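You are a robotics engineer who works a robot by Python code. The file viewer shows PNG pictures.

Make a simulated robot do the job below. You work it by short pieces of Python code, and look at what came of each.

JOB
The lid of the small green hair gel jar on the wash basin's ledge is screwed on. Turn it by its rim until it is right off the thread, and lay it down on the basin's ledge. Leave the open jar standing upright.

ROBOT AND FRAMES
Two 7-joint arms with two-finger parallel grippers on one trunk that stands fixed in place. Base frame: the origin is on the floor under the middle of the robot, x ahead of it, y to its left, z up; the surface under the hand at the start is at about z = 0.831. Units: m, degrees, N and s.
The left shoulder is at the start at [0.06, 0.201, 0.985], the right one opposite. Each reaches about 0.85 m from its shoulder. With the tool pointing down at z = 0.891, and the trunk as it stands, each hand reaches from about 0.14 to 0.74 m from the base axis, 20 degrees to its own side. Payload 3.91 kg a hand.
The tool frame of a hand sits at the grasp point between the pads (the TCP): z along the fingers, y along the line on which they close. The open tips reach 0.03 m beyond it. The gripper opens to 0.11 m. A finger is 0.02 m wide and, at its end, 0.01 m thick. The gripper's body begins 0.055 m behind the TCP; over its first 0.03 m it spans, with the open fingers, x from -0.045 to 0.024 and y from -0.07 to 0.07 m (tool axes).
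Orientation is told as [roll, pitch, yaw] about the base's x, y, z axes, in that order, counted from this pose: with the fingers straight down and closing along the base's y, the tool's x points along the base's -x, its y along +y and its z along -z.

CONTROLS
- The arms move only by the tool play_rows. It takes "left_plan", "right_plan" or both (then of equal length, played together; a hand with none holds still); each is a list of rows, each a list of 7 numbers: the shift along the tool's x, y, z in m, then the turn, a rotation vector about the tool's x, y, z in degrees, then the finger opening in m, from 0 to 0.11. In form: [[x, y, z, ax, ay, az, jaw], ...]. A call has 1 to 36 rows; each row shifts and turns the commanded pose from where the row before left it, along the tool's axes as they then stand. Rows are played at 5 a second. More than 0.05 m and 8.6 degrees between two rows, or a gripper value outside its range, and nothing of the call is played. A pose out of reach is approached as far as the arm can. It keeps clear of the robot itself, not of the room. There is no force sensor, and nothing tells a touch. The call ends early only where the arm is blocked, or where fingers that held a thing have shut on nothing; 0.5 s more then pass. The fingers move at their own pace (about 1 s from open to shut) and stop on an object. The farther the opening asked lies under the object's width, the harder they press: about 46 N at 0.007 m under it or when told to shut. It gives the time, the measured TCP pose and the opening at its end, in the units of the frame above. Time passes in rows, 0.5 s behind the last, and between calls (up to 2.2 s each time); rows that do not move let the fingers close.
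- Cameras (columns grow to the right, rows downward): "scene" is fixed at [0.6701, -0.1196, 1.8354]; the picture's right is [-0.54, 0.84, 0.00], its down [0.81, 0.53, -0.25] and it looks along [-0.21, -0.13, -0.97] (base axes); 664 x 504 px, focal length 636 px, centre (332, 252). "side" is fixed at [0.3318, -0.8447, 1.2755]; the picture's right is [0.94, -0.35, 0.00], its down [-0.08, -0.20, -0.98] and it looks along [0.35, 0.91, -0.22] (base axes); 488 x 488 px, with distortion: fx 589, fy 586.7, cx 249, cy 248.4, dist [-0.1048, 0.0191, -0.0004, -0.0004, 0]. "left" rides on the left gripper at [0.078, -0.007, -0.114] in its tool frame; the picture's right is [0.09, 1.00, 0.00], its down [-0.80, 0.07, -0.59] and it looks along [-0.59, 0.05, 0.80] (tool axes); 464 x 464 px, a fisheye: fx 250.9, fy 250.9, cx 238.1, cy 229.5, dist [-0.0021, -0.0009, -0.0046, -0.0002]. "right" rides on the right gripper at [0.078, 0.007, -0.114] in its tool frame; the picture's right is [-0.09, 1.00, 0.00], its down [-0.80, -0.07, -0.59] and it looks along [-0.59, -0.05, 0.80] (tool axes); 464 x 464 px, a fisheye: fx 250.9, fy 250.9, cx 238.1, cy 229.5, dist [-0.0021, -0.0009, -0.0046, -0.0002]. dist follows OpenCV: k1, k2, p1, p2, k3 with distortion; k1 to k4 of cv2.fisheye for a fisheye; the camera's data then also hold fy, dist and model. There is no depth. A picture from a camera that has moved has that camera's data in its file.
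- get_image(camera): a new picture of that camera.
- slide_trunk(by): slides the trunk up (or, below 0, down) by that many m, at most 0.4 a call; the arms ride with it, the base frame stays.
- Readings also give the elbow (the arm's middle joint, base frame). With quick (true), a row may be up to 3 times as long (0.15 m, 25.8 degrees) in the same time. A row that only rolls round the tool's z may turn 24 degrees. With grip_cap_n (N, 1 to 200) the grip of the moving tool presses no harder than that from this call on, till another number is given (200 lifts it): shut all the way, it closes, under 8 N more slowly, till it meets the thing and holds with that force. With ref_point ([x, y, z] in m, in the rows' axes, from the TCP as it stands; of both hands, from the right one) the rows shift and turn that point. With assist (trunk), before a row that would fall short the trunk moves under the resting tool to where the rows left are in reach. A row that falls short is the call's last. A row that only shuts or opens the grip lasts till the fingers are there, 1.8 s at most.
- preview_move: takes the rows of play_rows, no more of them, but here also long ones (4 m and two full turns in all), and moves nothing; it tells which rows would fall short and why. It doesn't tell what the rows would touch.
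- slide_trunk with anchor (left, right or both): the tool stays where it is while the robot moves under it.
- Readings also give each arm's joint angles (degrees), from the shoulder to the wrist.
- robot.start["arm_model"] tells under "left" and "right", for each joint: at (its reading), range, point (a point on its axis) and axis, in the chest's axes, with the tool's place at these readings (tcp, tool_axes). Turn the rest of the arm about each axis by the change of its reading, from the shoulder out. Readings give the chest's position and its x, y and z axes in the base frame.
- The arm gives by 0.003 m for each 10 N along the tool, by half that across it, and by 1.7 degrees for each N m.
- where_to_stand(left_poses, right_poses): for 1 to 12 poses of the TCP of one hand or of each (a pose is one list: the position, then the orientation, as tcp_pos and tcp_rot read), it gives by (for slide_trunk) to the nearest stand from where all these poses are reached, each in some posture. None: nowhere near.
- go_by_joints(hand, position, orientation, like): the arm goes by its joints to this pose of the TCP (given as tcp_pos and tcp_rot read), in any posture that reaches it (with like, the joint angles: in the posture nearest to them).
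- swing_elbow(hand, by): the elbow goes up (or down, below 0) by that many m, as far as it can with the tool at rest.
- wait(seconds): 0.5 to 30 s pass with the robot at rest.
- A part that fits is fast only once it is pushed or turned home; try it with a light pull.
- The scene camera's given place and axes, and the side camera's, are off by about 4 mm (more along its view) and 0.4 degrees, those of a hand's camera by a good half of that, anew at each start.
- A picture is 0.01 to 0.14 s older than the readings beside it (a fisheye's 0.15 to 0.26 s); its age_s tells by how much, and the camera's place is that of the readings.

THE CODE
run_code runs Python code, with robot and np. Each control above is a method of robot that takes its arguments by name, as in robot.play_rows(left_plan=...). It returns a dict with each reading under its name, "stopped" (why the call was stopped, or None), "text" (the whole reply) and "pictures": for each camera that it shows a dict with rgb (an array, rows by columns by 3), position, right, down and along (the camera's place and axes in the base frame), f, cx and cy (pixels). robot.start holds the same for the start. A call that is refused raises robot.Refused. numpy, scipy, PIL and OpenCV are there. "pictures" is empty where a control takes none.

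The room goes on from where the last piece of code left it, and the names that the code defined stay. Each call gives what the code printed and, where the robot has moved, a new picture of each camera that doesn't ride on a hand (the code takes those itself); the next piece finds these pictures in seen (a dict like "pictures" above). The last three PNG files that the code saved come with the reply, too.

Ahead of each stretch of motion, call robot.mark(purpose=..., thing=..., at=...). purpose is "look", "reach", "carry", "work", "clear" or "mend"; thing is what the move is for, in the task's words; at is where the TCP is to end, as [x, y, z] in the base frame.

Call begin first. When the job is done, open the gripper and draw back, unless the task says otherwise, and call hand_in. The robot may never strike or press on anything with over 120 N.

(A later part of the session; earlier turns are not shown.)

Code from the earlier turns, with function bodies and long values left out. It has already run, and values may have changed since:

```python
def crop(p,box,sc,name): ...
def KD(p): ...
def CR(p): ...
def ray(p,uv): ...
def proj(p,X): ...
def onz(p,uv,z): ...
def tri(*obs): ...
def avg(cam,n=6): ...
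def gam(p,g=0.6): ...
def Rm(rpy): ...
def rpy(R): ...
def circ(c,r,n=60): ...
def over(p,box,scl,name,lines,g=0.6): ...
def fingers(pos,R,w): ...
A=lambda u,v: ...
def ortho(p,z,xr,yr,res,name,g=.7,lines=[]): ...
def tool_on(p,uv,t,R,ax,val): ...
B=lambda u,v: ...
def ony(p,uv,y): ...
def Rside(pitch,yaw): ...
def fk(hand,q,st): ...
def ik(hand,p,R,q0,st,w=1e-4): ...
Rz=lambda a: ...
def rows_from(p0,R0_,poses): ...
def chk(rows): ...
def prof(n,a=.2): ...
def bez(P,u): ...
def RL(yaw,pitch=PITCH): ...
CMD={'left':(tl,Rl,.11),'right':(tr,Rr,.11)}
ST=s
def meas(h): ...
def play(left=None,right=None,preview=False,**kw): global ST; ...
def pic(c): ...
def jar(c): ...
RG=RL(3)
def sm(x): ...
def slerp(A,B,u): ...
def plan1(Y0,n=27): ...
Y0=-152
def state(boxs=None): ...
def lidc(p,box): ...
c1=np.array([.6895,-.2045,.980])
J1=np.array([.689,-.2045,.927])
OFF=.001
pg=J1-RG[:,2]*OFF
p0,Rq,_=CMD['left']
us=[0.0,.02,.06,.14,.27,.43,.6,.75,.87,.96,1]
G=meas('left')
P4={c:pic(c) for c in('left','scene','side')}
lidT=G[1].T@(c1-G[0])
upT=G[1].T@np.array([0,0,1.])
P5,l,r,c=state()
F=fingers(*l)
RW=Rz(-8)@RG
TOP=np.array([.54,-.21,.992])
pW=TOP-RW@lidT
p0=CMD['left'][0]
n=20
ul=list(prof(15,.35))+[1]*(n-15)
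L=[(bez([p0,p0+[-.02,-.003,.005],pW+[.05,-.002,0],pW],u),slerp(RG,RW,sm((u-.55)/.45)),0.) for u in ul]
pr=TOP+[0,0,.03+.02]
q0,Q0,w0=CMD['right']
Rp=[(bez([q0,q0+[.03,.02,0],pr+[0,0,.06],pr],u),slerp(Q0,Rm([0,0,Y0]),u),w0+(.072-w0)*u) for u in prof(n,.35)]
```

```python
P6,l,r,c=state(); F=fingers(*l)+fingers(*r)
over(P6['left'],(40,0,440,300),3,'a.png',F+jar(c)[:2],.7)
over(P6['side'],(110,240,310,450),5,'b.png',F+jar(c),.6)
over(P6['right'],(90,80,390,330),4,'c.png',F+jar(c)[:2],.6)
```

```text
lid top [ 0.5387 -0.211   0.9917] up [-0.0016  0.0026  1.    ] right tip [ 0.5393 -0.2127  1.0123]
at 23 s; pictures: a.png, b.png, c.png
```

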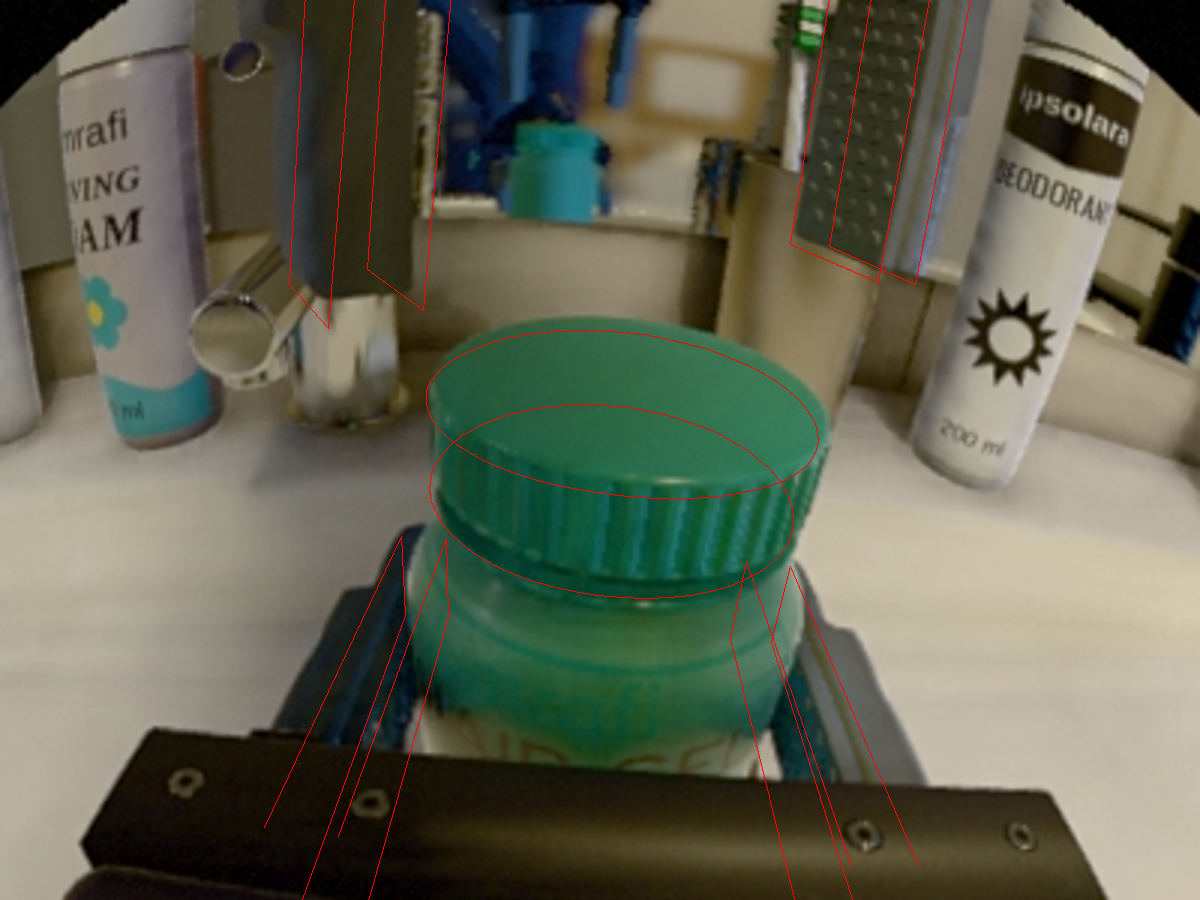

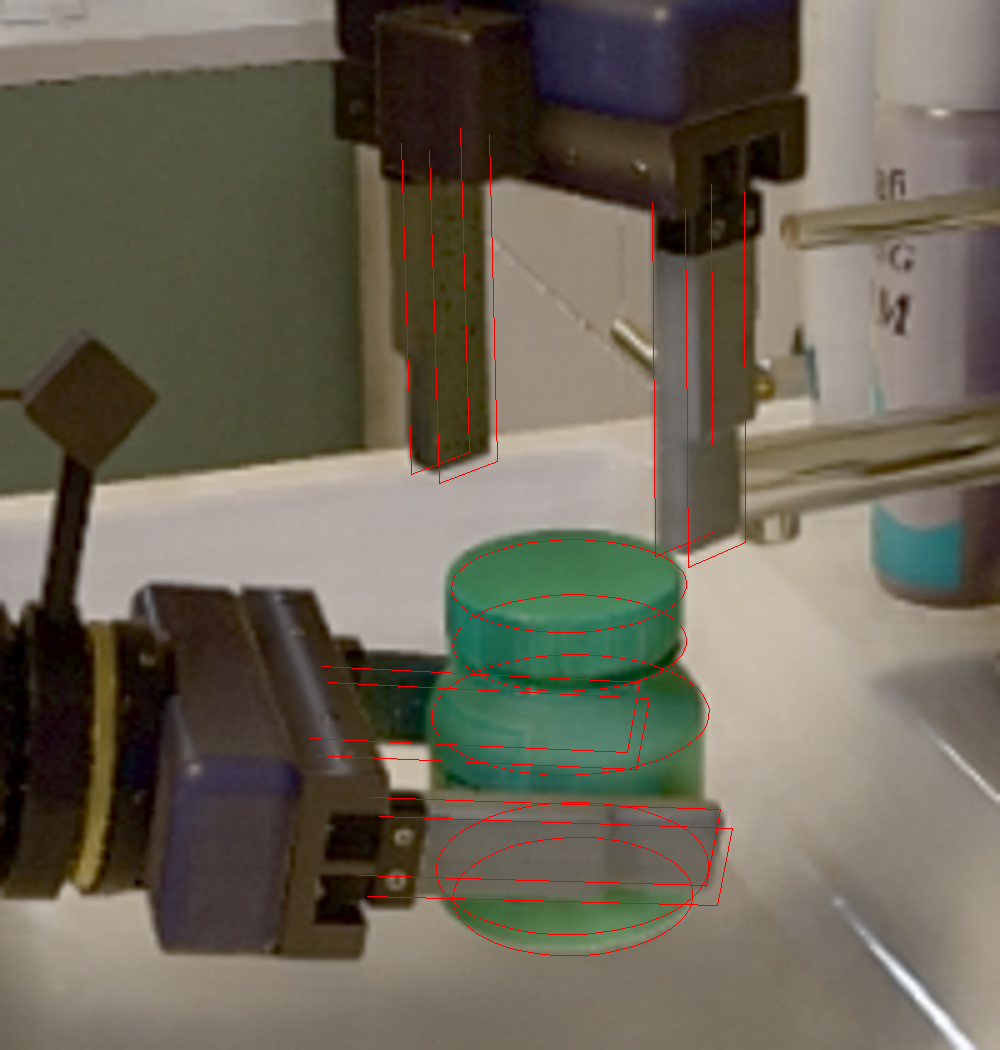

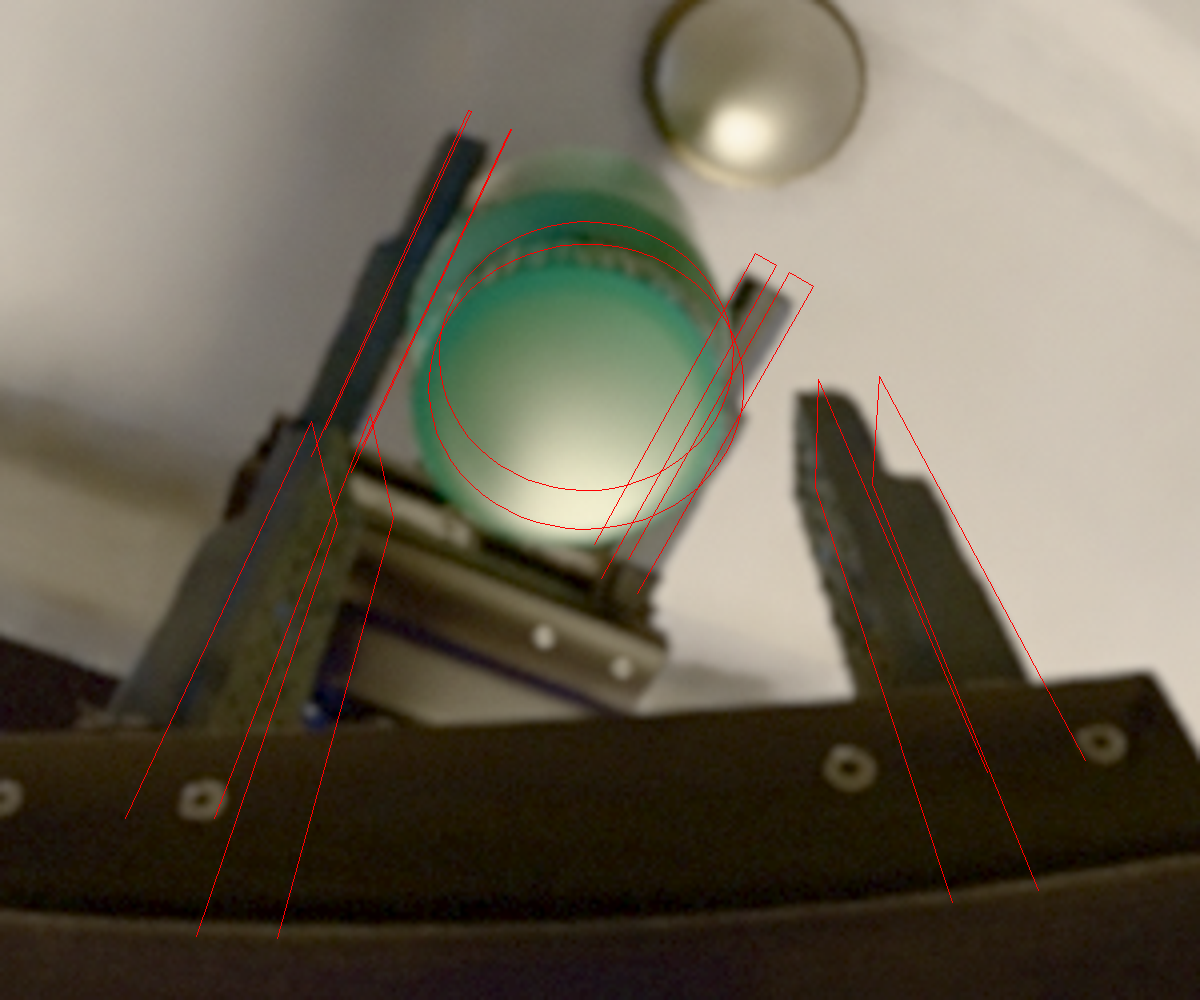

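```python
q0,Q0,w0=CMD['right']; qg=q0+[-.0004,.0004,-.0333]; Y1=-160
robot.mark(purpose='reach',thing='lid of the hair gel jar',at=list(map(float,qg)))
play(right=[(q0+(qg-q0)*u,Rm([0,0,Y0+(Y1-Y0)*u]),.072-.003*u) for u in prof(6,.4)]+[(qg,Rm([0,0,Y1]),w) for w in(.069,0,0)])
```

```text
right (9, np.float64(0.0091), np.float64(2.18))
t: 25.8
left_tcp_pos: [0.536, -0.2114, 0.9386]
left_tcp_rot: [0.2, 79.9, 175.4]
left_gripper_width: 0.0649
left_joint angles: [-65.9, 71.6, -17.0, 80.7, -107.5, 52.8, -42.7]
left_elbow: [0.1905, -0.0358, 1.1817]
right_tcp_pos: [0.5399, -0.21, 1.0078]
right_tcp_rot: [0.2, 0.0, -159.8]
right_gripper_width: 0.056
right_joint angles: [-13.2, 31.0, -12.6, 72.5, -12.9, 77.9, 165.0]
right_elbow: [0.2284, -0.2607, 1.268]
right joints allow a turn about the tool's z of: [10.0, -360.0]
trunk travel left (down, up): [-0.429, 0.161]
chest position: [0.0039, 0.0193, 0.9879]
chest axes: [[1.0, 0.0001, -0.004], [-0.0002, 0.9998, -0.0203], [0.004, 0.0203, 0.9998]]
right err [ 0.0003 -0.0004 -0.0009] [-0.1878 -0.0687  0.2   ]
at 26 s; pictures: scene, side
```

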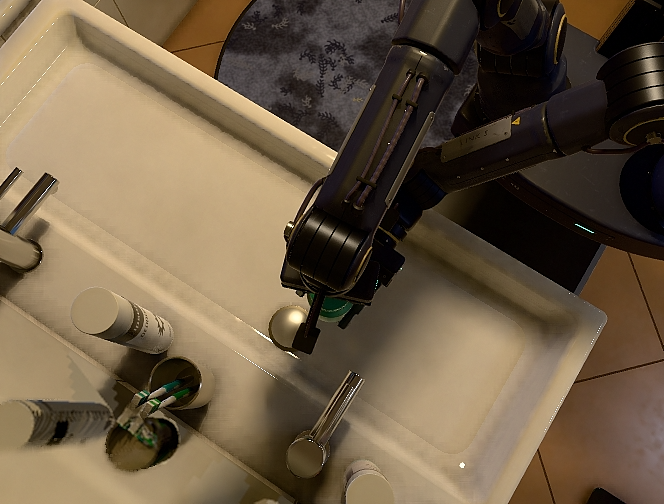

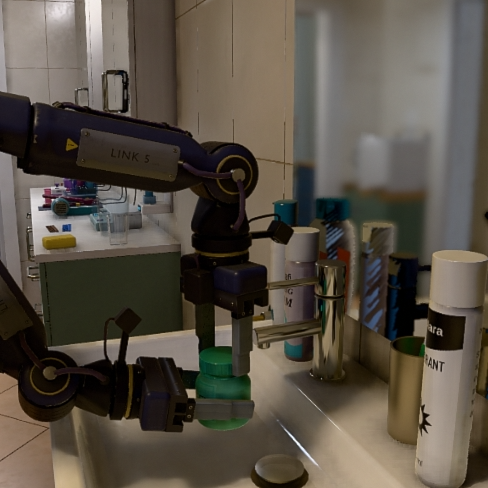

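```python
def show(P,ov=[]):
    over(P['left'],(90,20,390,280),4,'a.png',ov,.65)
    over(P['side'],(110,270,310,450),5,'b.png',ov,.6)
    over(P['right'],(120,100,360,290),4,'c.png',ov,.6)
P7,l,r,c=state(); show(P7)
```

```text
lid top [ 0.5386 -0.2116  0.9917] up [-0.0017  0.0001  1.    ] right tip [ 0.5399 -0.2101  0.9778]
at 26 s; pictures: a.png, b.png, c.png
```

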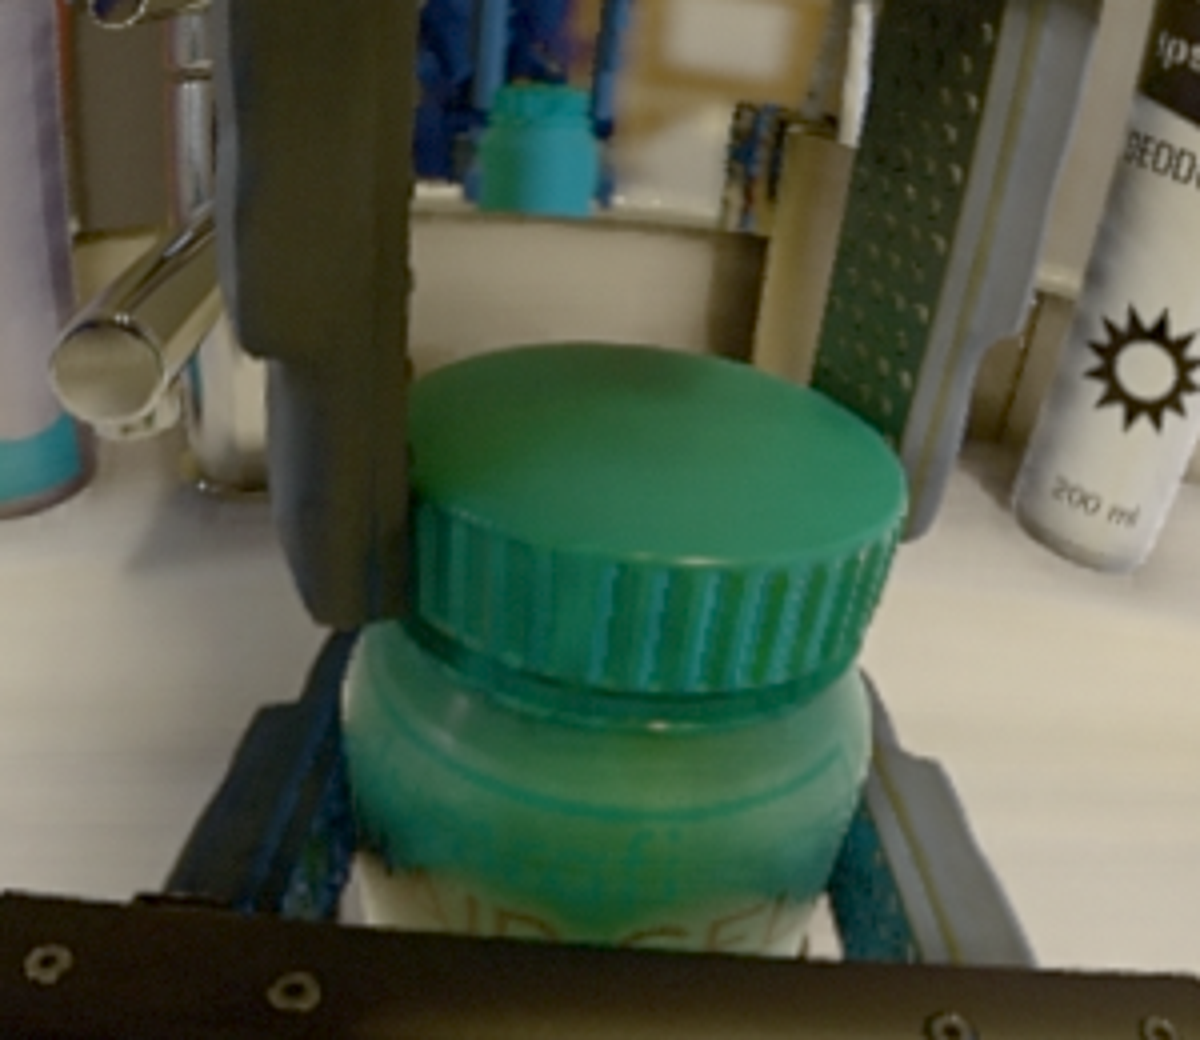

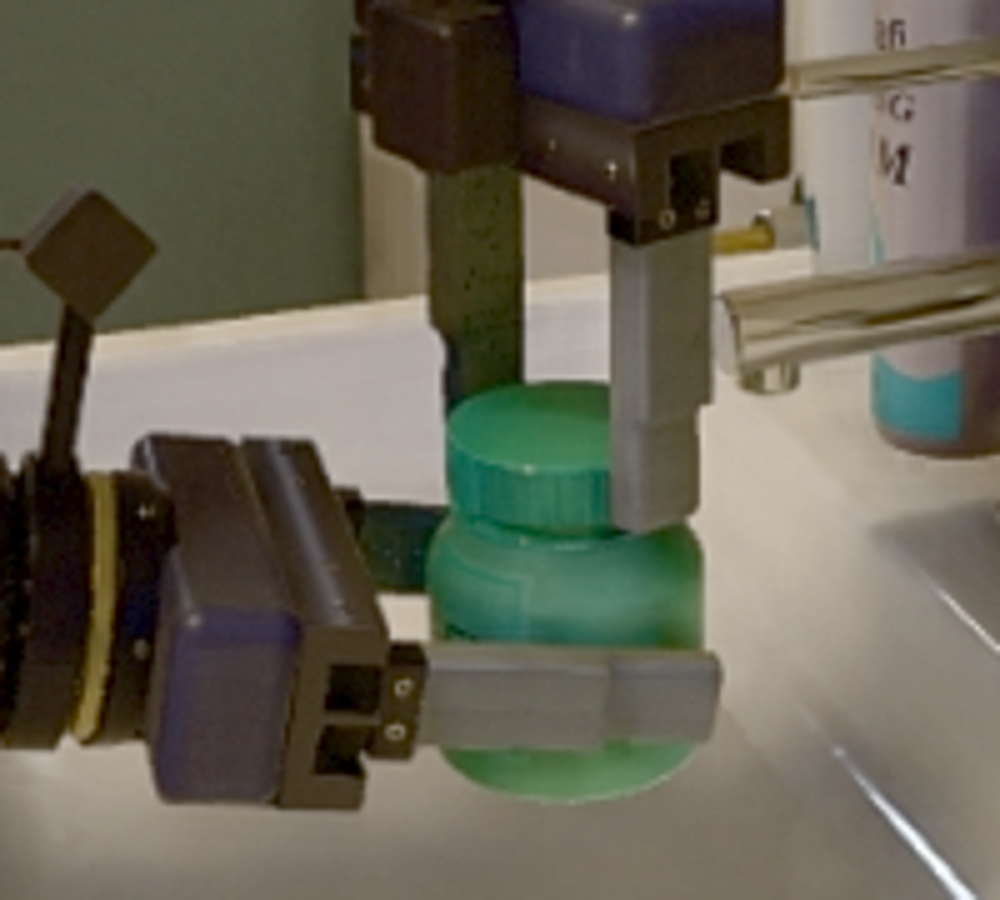

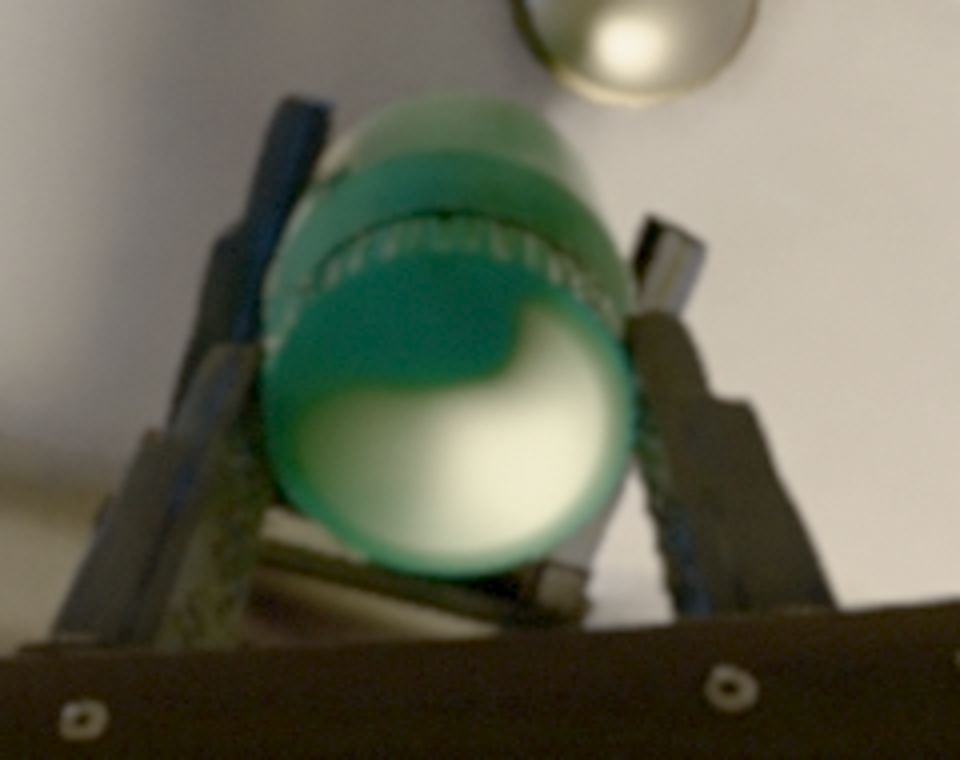

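```python
def turn(y0,steps,pitch=.003):
    q=CMD['right'][0]; ys=np.cumsum(steps)
    return [(q+[0,0,pitch*a/360],Rm([0,0,y0+a]),0.) for a in ys]
robot.mark(purpose='work',thing='lid of the hair gel jar',at=list(map(float,qg+[0,0,.003])))
play(right=turn(Y1,[2,4,6,8,8,8,4]))
```

```text
right (7, np.float64(0.0001), np.float64(8.0))
t: 27.6
left_tcp_pos: [0.5364, -0.2114, 0.9384]
left_tcp_rot: [-0.3, 79.8, 175.0]
left_gripper_width: 0.0649
left_joint angles: [-65.9, 71.7, -17.0, 80.5, -107.3, 52.8, -42.9]
left_elbow: [0.1923, -0.0374, 1.1861]
right_tcp_pos: [0.54, -0.2096, 1.0079]
right_tcp_rot: [0.1, 0.1, -120.2]
right_gripper_width: 0.056
right_joint angles: [-7.6, 30.5, -3.6, 72.5, -17.4, 78.7, 128.4]
right_elbow: [0.2298, -0.2806, 1.2662]
right joints allow a turn about the tool's z of: [50.0, -320.0]
trunk travel left (down, up): [-0.429, 0.161]
chest position: [0.004, 0.0193, 0.988]
chest axes: [[1.0, 0.0001, -0.0041], [-0.0002, 0.9998, -0.0203], [0.0041, 0.0203, 0.9998]]
right err [ 0.0004 -0.     -0.0011] [ 0.0364 -0.1367 -0.2001]
at 28 s; pictures: scene, side
```

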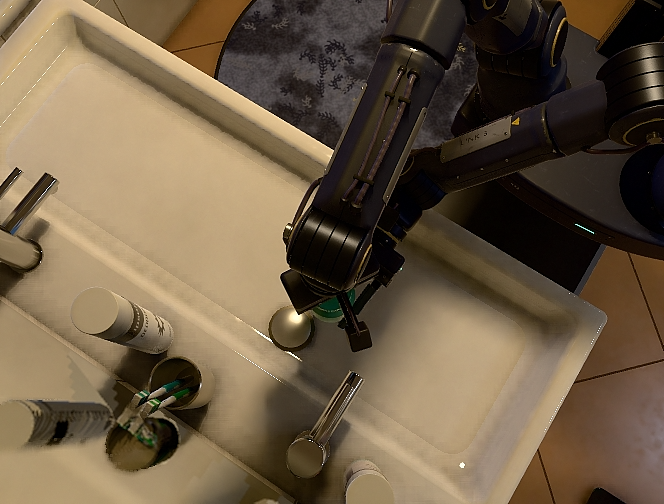

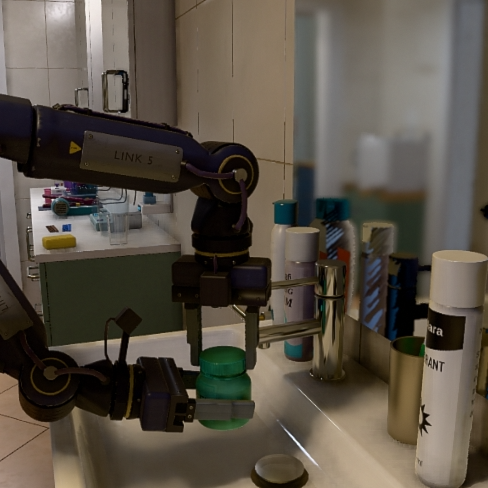

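```python
P8,l,r,c=state(); show(P8)
```

```text
lid top [ 0.5391 -0.2117  0.9915] up [-0.0001 -0.0015  1.    ] right tip [ 0.5401 -0.2096  0.9779]
at 28 s; pictures: a.png, b.png, c.png
```

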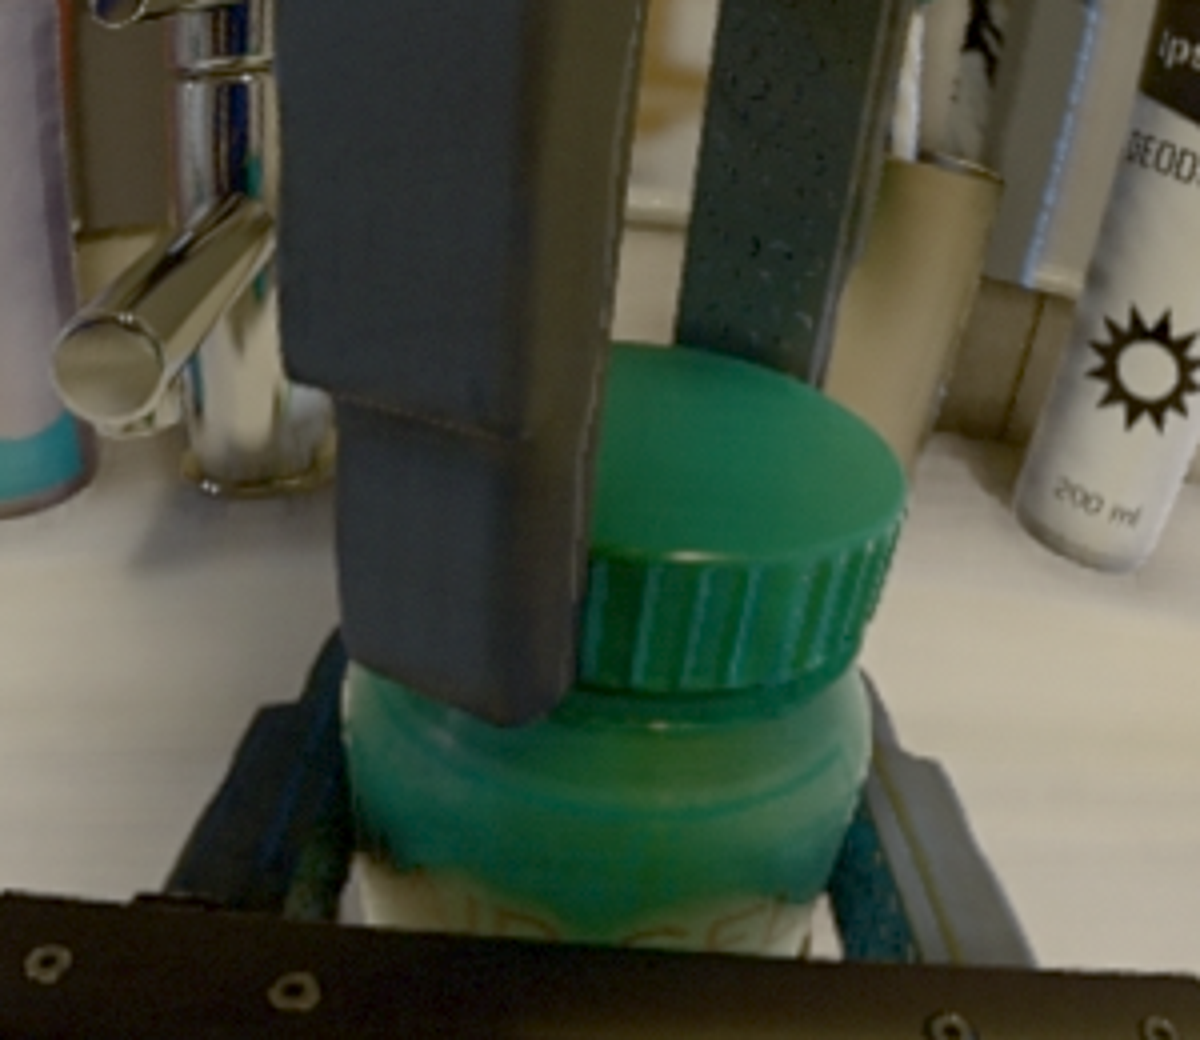

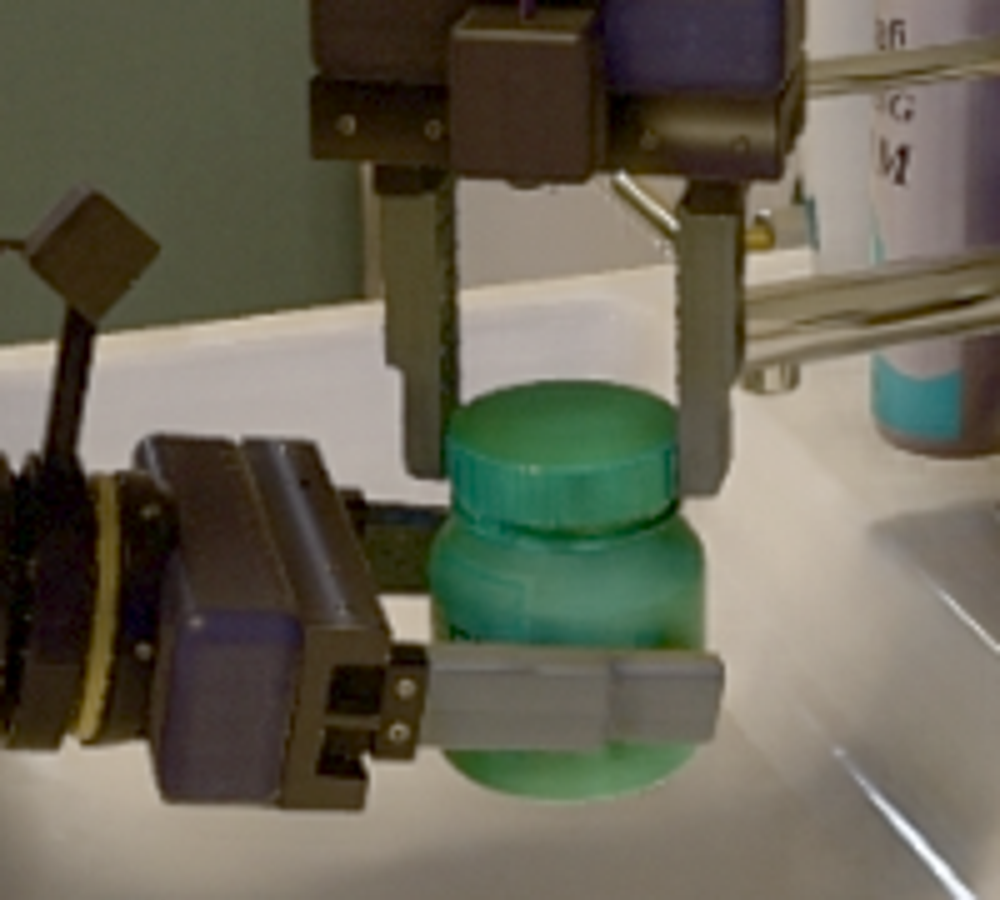

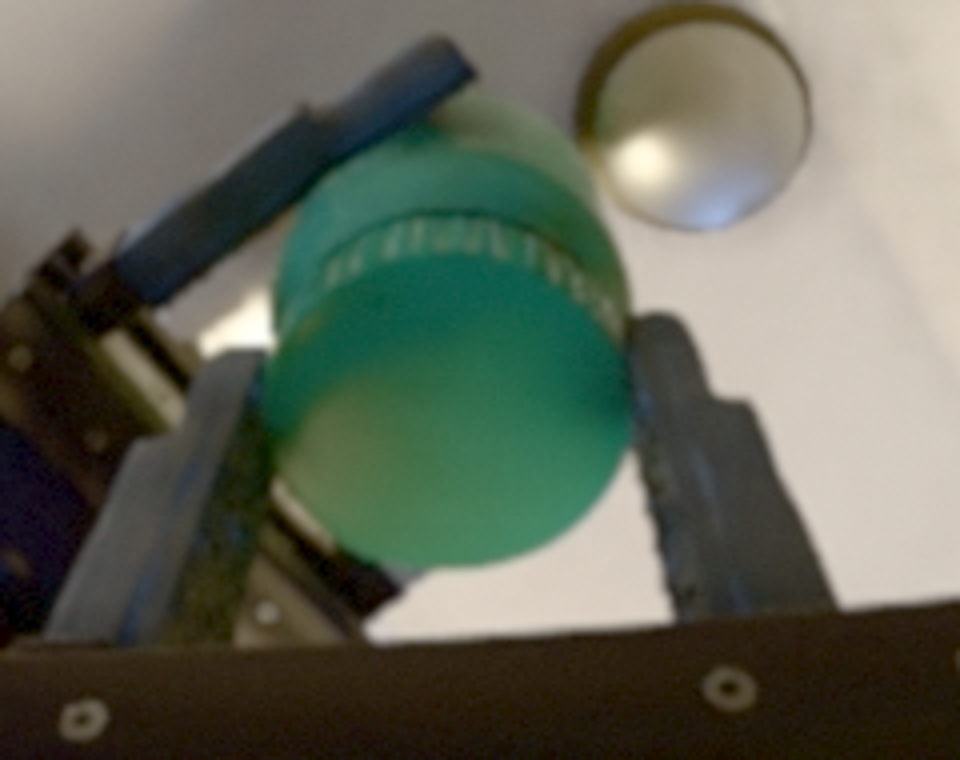

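```python
try:
    play(right=turn(-120,[5,10]+[15]*18+[10,5]))
except robot.Refused as e:
    print('refused',e)
    play(right=turn(-120,[5.5]+[8.5]*34+[5.5]))
```

```text
right (22, np.float64(0.0001), np.float64(15.0))
t: 32.5
left_tcp_pos: [0.5362, -0.2112, 0.9386]
left_tcp_rot: [0.4, 79.9, 175.6]
left_gripper_width: 0.0649
left_joint angles: [-65.9, 71.6, -17.0, 80.7, -107.5, 52.8, -42.5]
left_elbow: [0.1898, -0.0386, 1.1863]
right_tcp_pos: [0.5391, -0.212, 1.0111]
right_tcp_rot: [0.0, 0.3, 179.9]
right_gripper_width: 0.056
right_joint angles: [23.5, 38.2, 50.5, 72.3, -46.1, 89.7, -154.4]
right_elbow: [0.2527, -0.3736, 1.2052]
right joints allow a turn about the tool's z of: [350.0, -20.0]
trunk travel left (down, up): [-0.429, 0.161]
chest position: [0.004, 0.0191, 0.9883]
chest axes: [[1.0, 0.0001, -0.0041], [-0.0002, 0.9998, -0.0201], [0.0041, 0.0201, 0.9998]]
right err [-0.0005 -0.0024 -0.0004] [-0.0003 -0.3    -0.1   ]
at 32 s; pictures: scene, side
```

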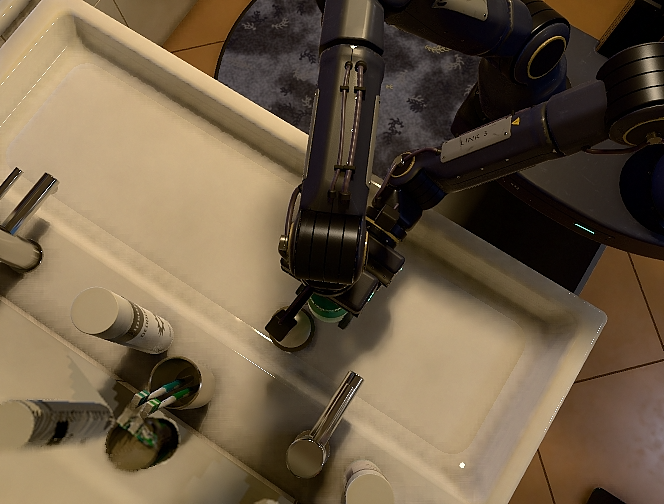

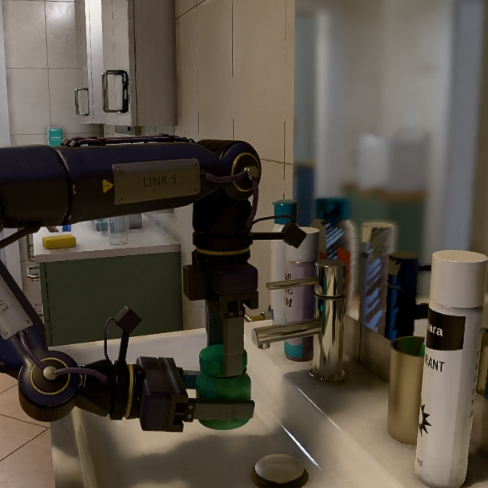

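```python
P9,l,r,c=state(); show(P9)
```

```text
lid top [ 0.5388 -0.2114  0.9917] up [-0.0017  0.0008  1.    ] right tip [ 0.5393 -0.212   0.9811]
at 32 s; pictures: a.png, b.png, c.png
```

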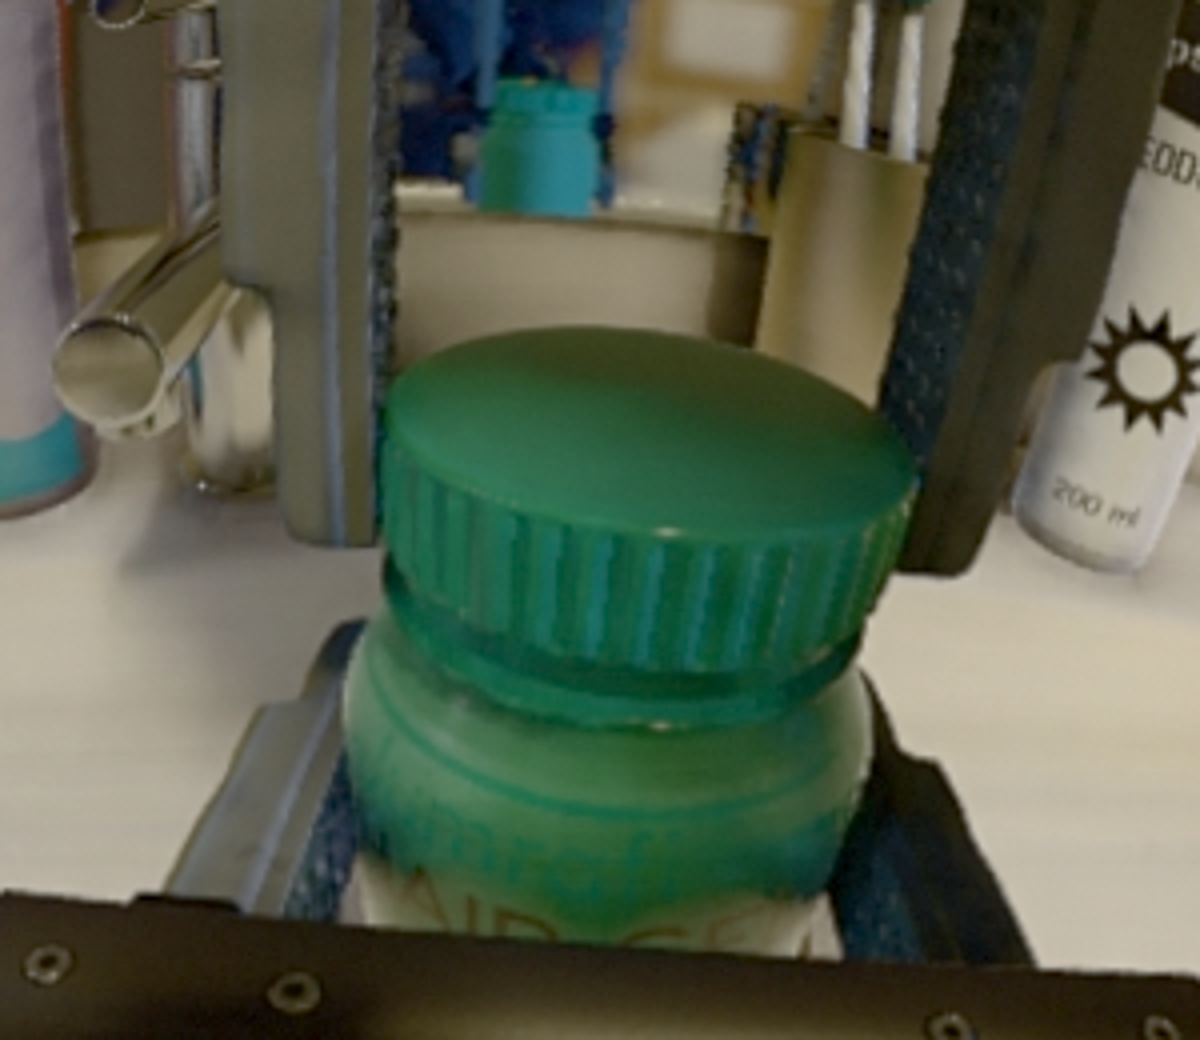

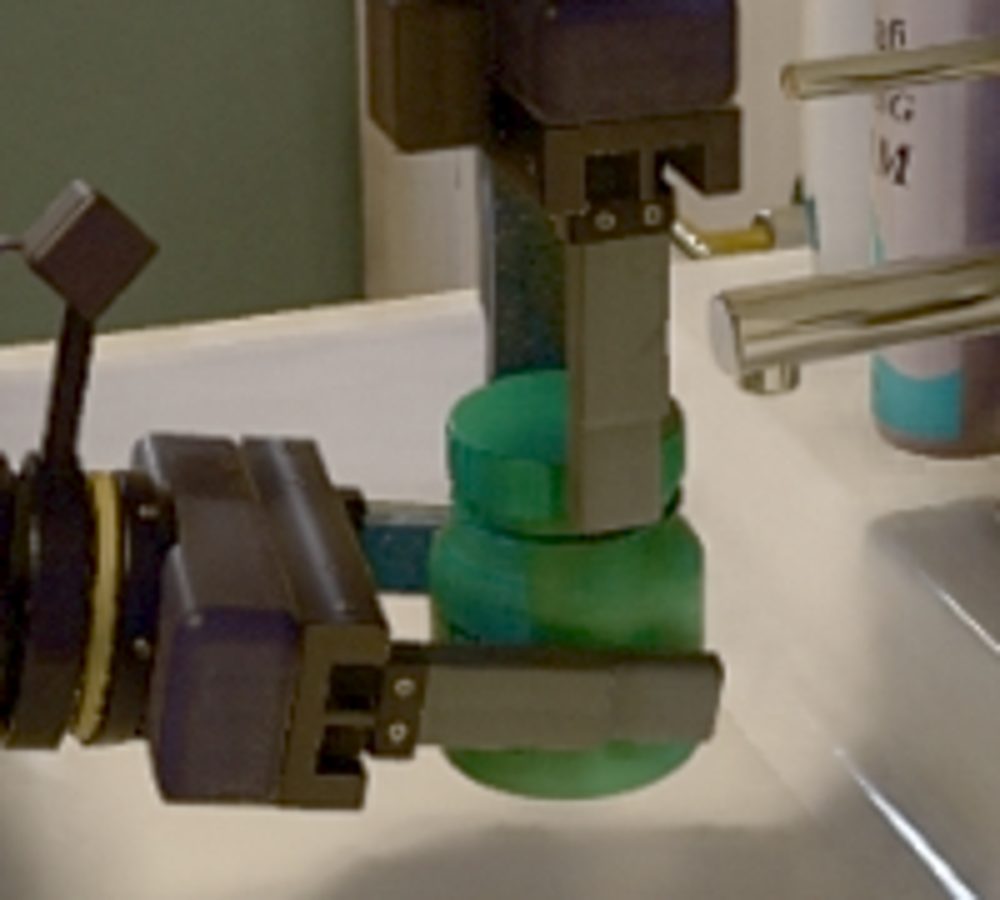

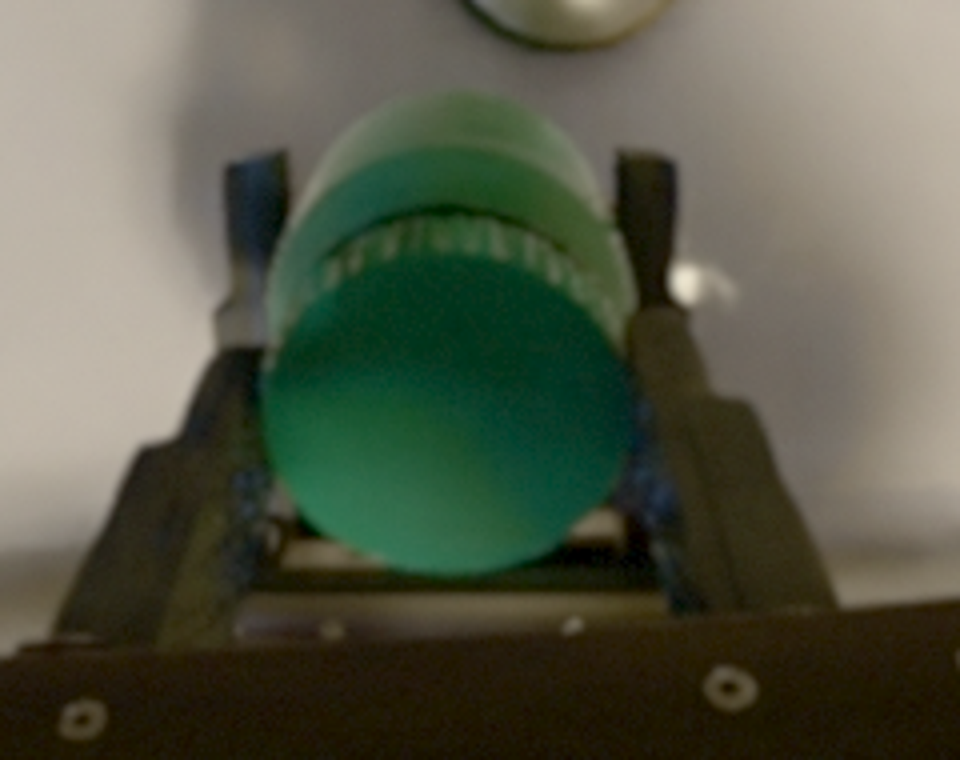

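```python
q,Q,_=CMD['right']; qT=q.copy()
robot.mark(purpose='work',thing='lid of the hair gel jar',at=list(map(float,q+[0,0,.003])))
play(right=[(q+[0,0,d],Q,0.) for d in(.001,.002,.003)])
```

```text
right (3, np.float64(0.001), np.float64(0.0))
t: 33.1
left_tcp_pos: [0.5362, -0.2109, 0.9385]
left_tcp_rot: [0.5, 79.9, 175.9]
left_gripper_width: 0.0649
left_joint angles: [-65.9, 71.6, -17.0, 80.7, -107.5, 52.9, -42.5]
left_elbow: [0.1898, -0.0386, 1.1863]
right_tcp_pos: [0.5389, -0.2125, 1.0123]
right_tcp_rot: [0.0, 0.3, 179.8]
right_gripper_width: 0.056
right_joint angles: [23.4, 38.1, 50.5, 72.1, -46.1, 90.0, -154.4]
right_elbow: [0.2525, -0.3734, 1.2058]
right joints allow a turn about the tool's z of: [350.0, -20.0]
trunk travel left (down, up): [-0.429, 0.161]
chest position: [0.004, 0.0191, 0.9883]
chest axes: [[1.0, 0.0001, -0.004], [-0.0002, 0.9998, -0.0201], [0.004, 0.0201, 0.9998]]
right err [-0.0007 -0.0029 -0.0022] [-0.0005 -0.3    -0.2   ]
at 33 s; pictures: scene, side
```

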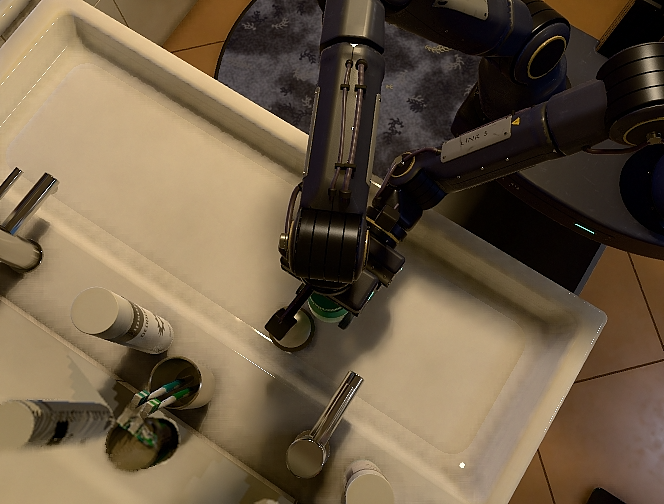

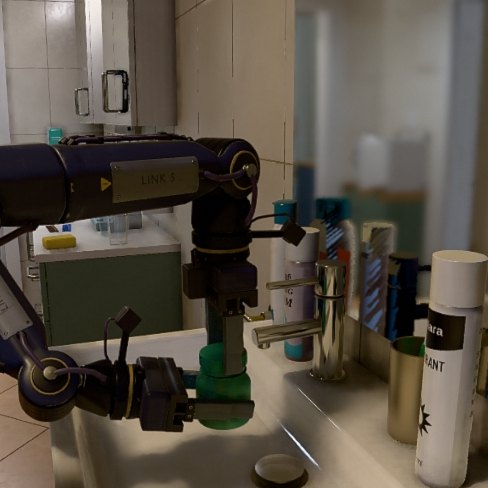

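```python
P10,l,r,c=state(); show(P10)
```

```text
lid top [ 0.5388 -0.211   0.9916] up [-0.0017  0.001   1.    ] right tip [ 0.5391 -0.2125  0.9823]
at 33 s; pictures: a.png, b.png, c.png
```

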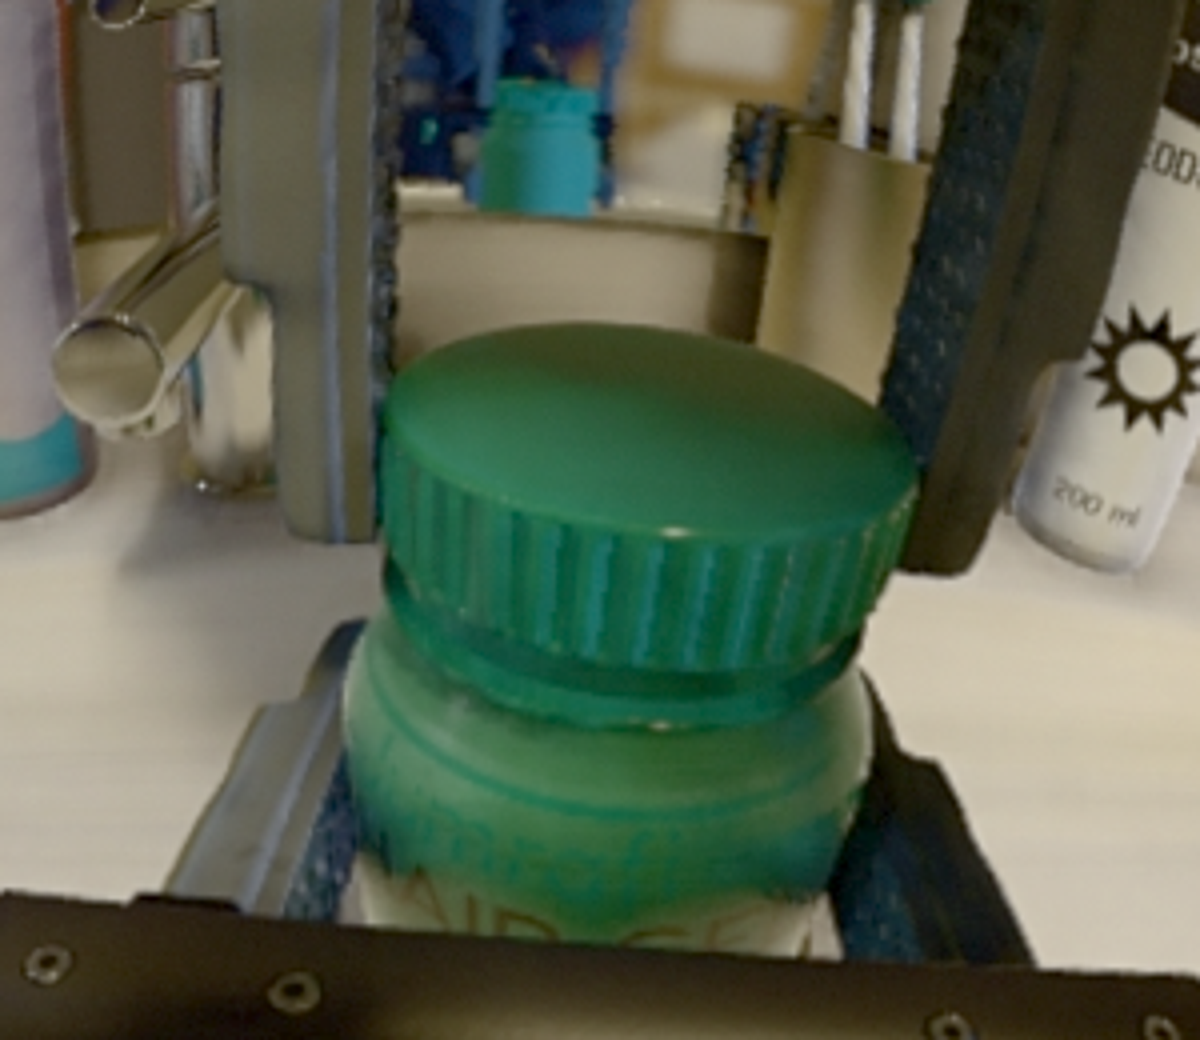

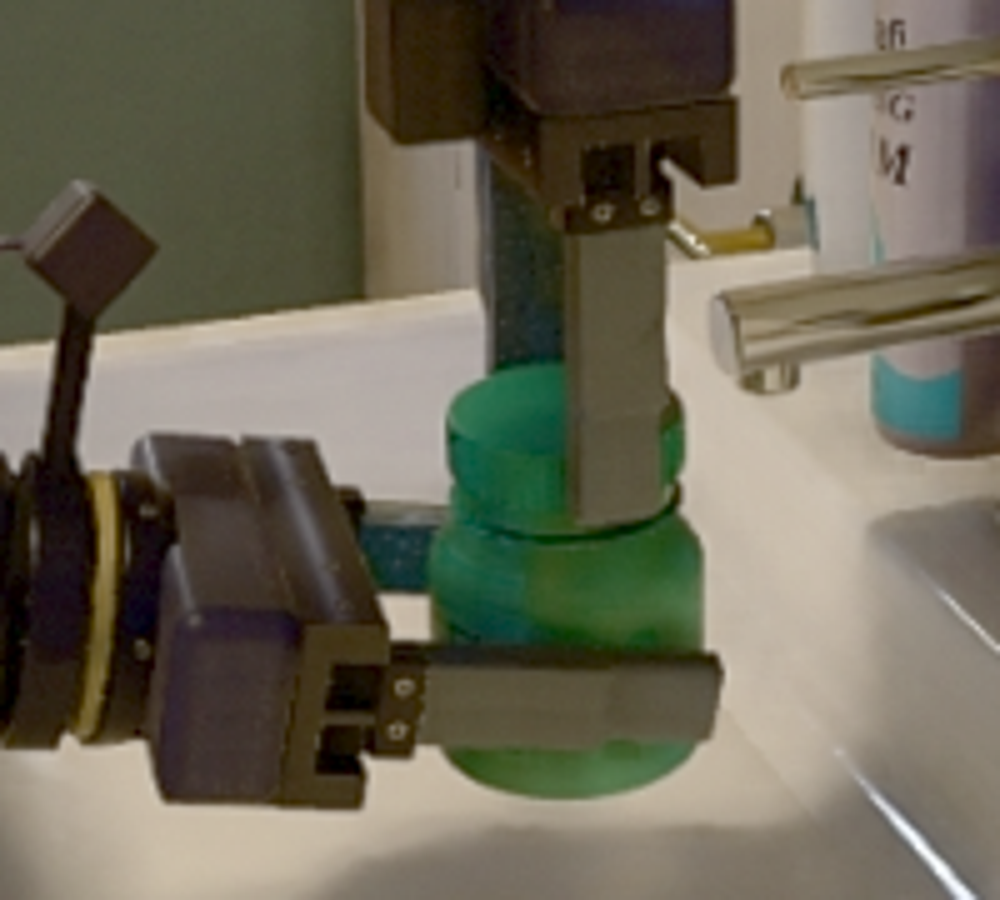

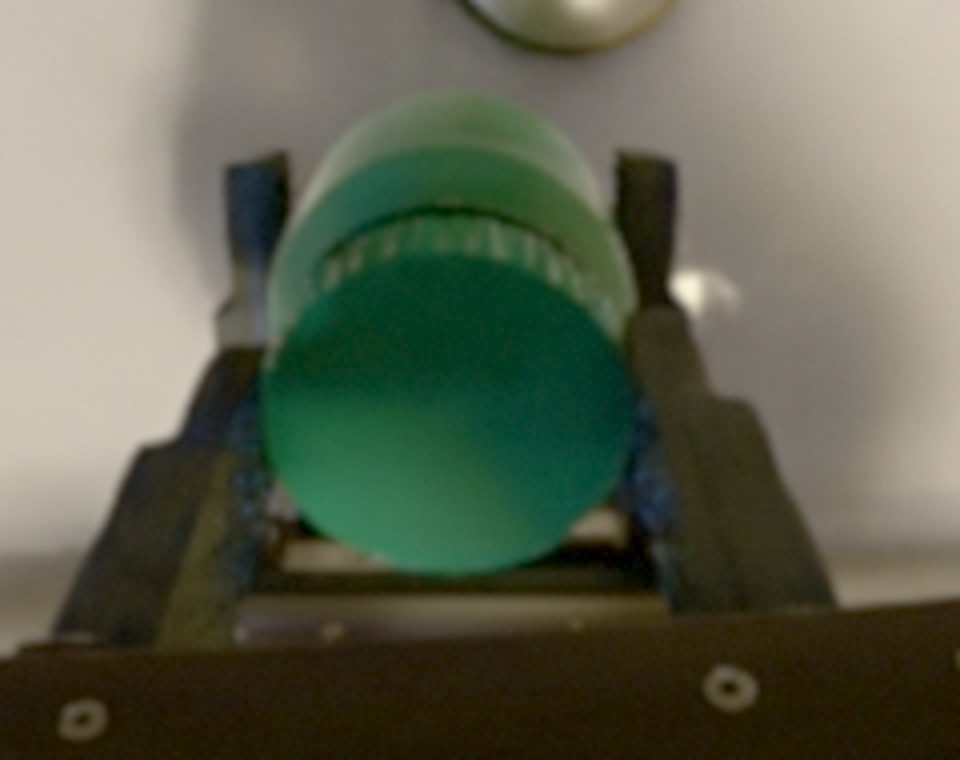

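```python
ST=robot.wait(seconds=.5); print(ST['text'])
P10,l,r,c=state(); show(P10)
```

```text
t: 33.6
left_tcp_pos: [0.5361, -0.2108, 0.9386]
left_tcp_rot: [1.0, 80.0, 176.1]
left_gripper_width: 0.0649
left_joint angles: [-65.9, 71.6, -17.0, 80.8, -107.6, 52.9, -42.4]
left_elbow: [0.1898, -0.0386, 1.1863]
right_tcp_pos: [0.5384, -0.2123, 1.0138]
right_tcp_rot: [0.0, 0.3, 179.8]
right_gripper_width: 0.056
right_joint angles: [23.3, 38.0, 50.5, 72.1, -46.0, 90.2, -154.4]
right_elbow: [0.2512, -0.371, 1.2079]
trunk travel left (down, up): [-0.429, 0.161]
chest position: [0.004, 0.0191, 0.9883]
chest axes: [[1.0, 0.0001, -0.004], [-0.0002, 0.9998, -0.0201], [0.004, 0.0201, 0.9998]]
lid top [ 0.5386 -0.2109  0.9917] up [-0.0033  0.0027  1.    ] right tip [ 0.5386 -0.2123  0.9838]
at 34 s; pictures: scene, side, a.png, b.png, c.png
```

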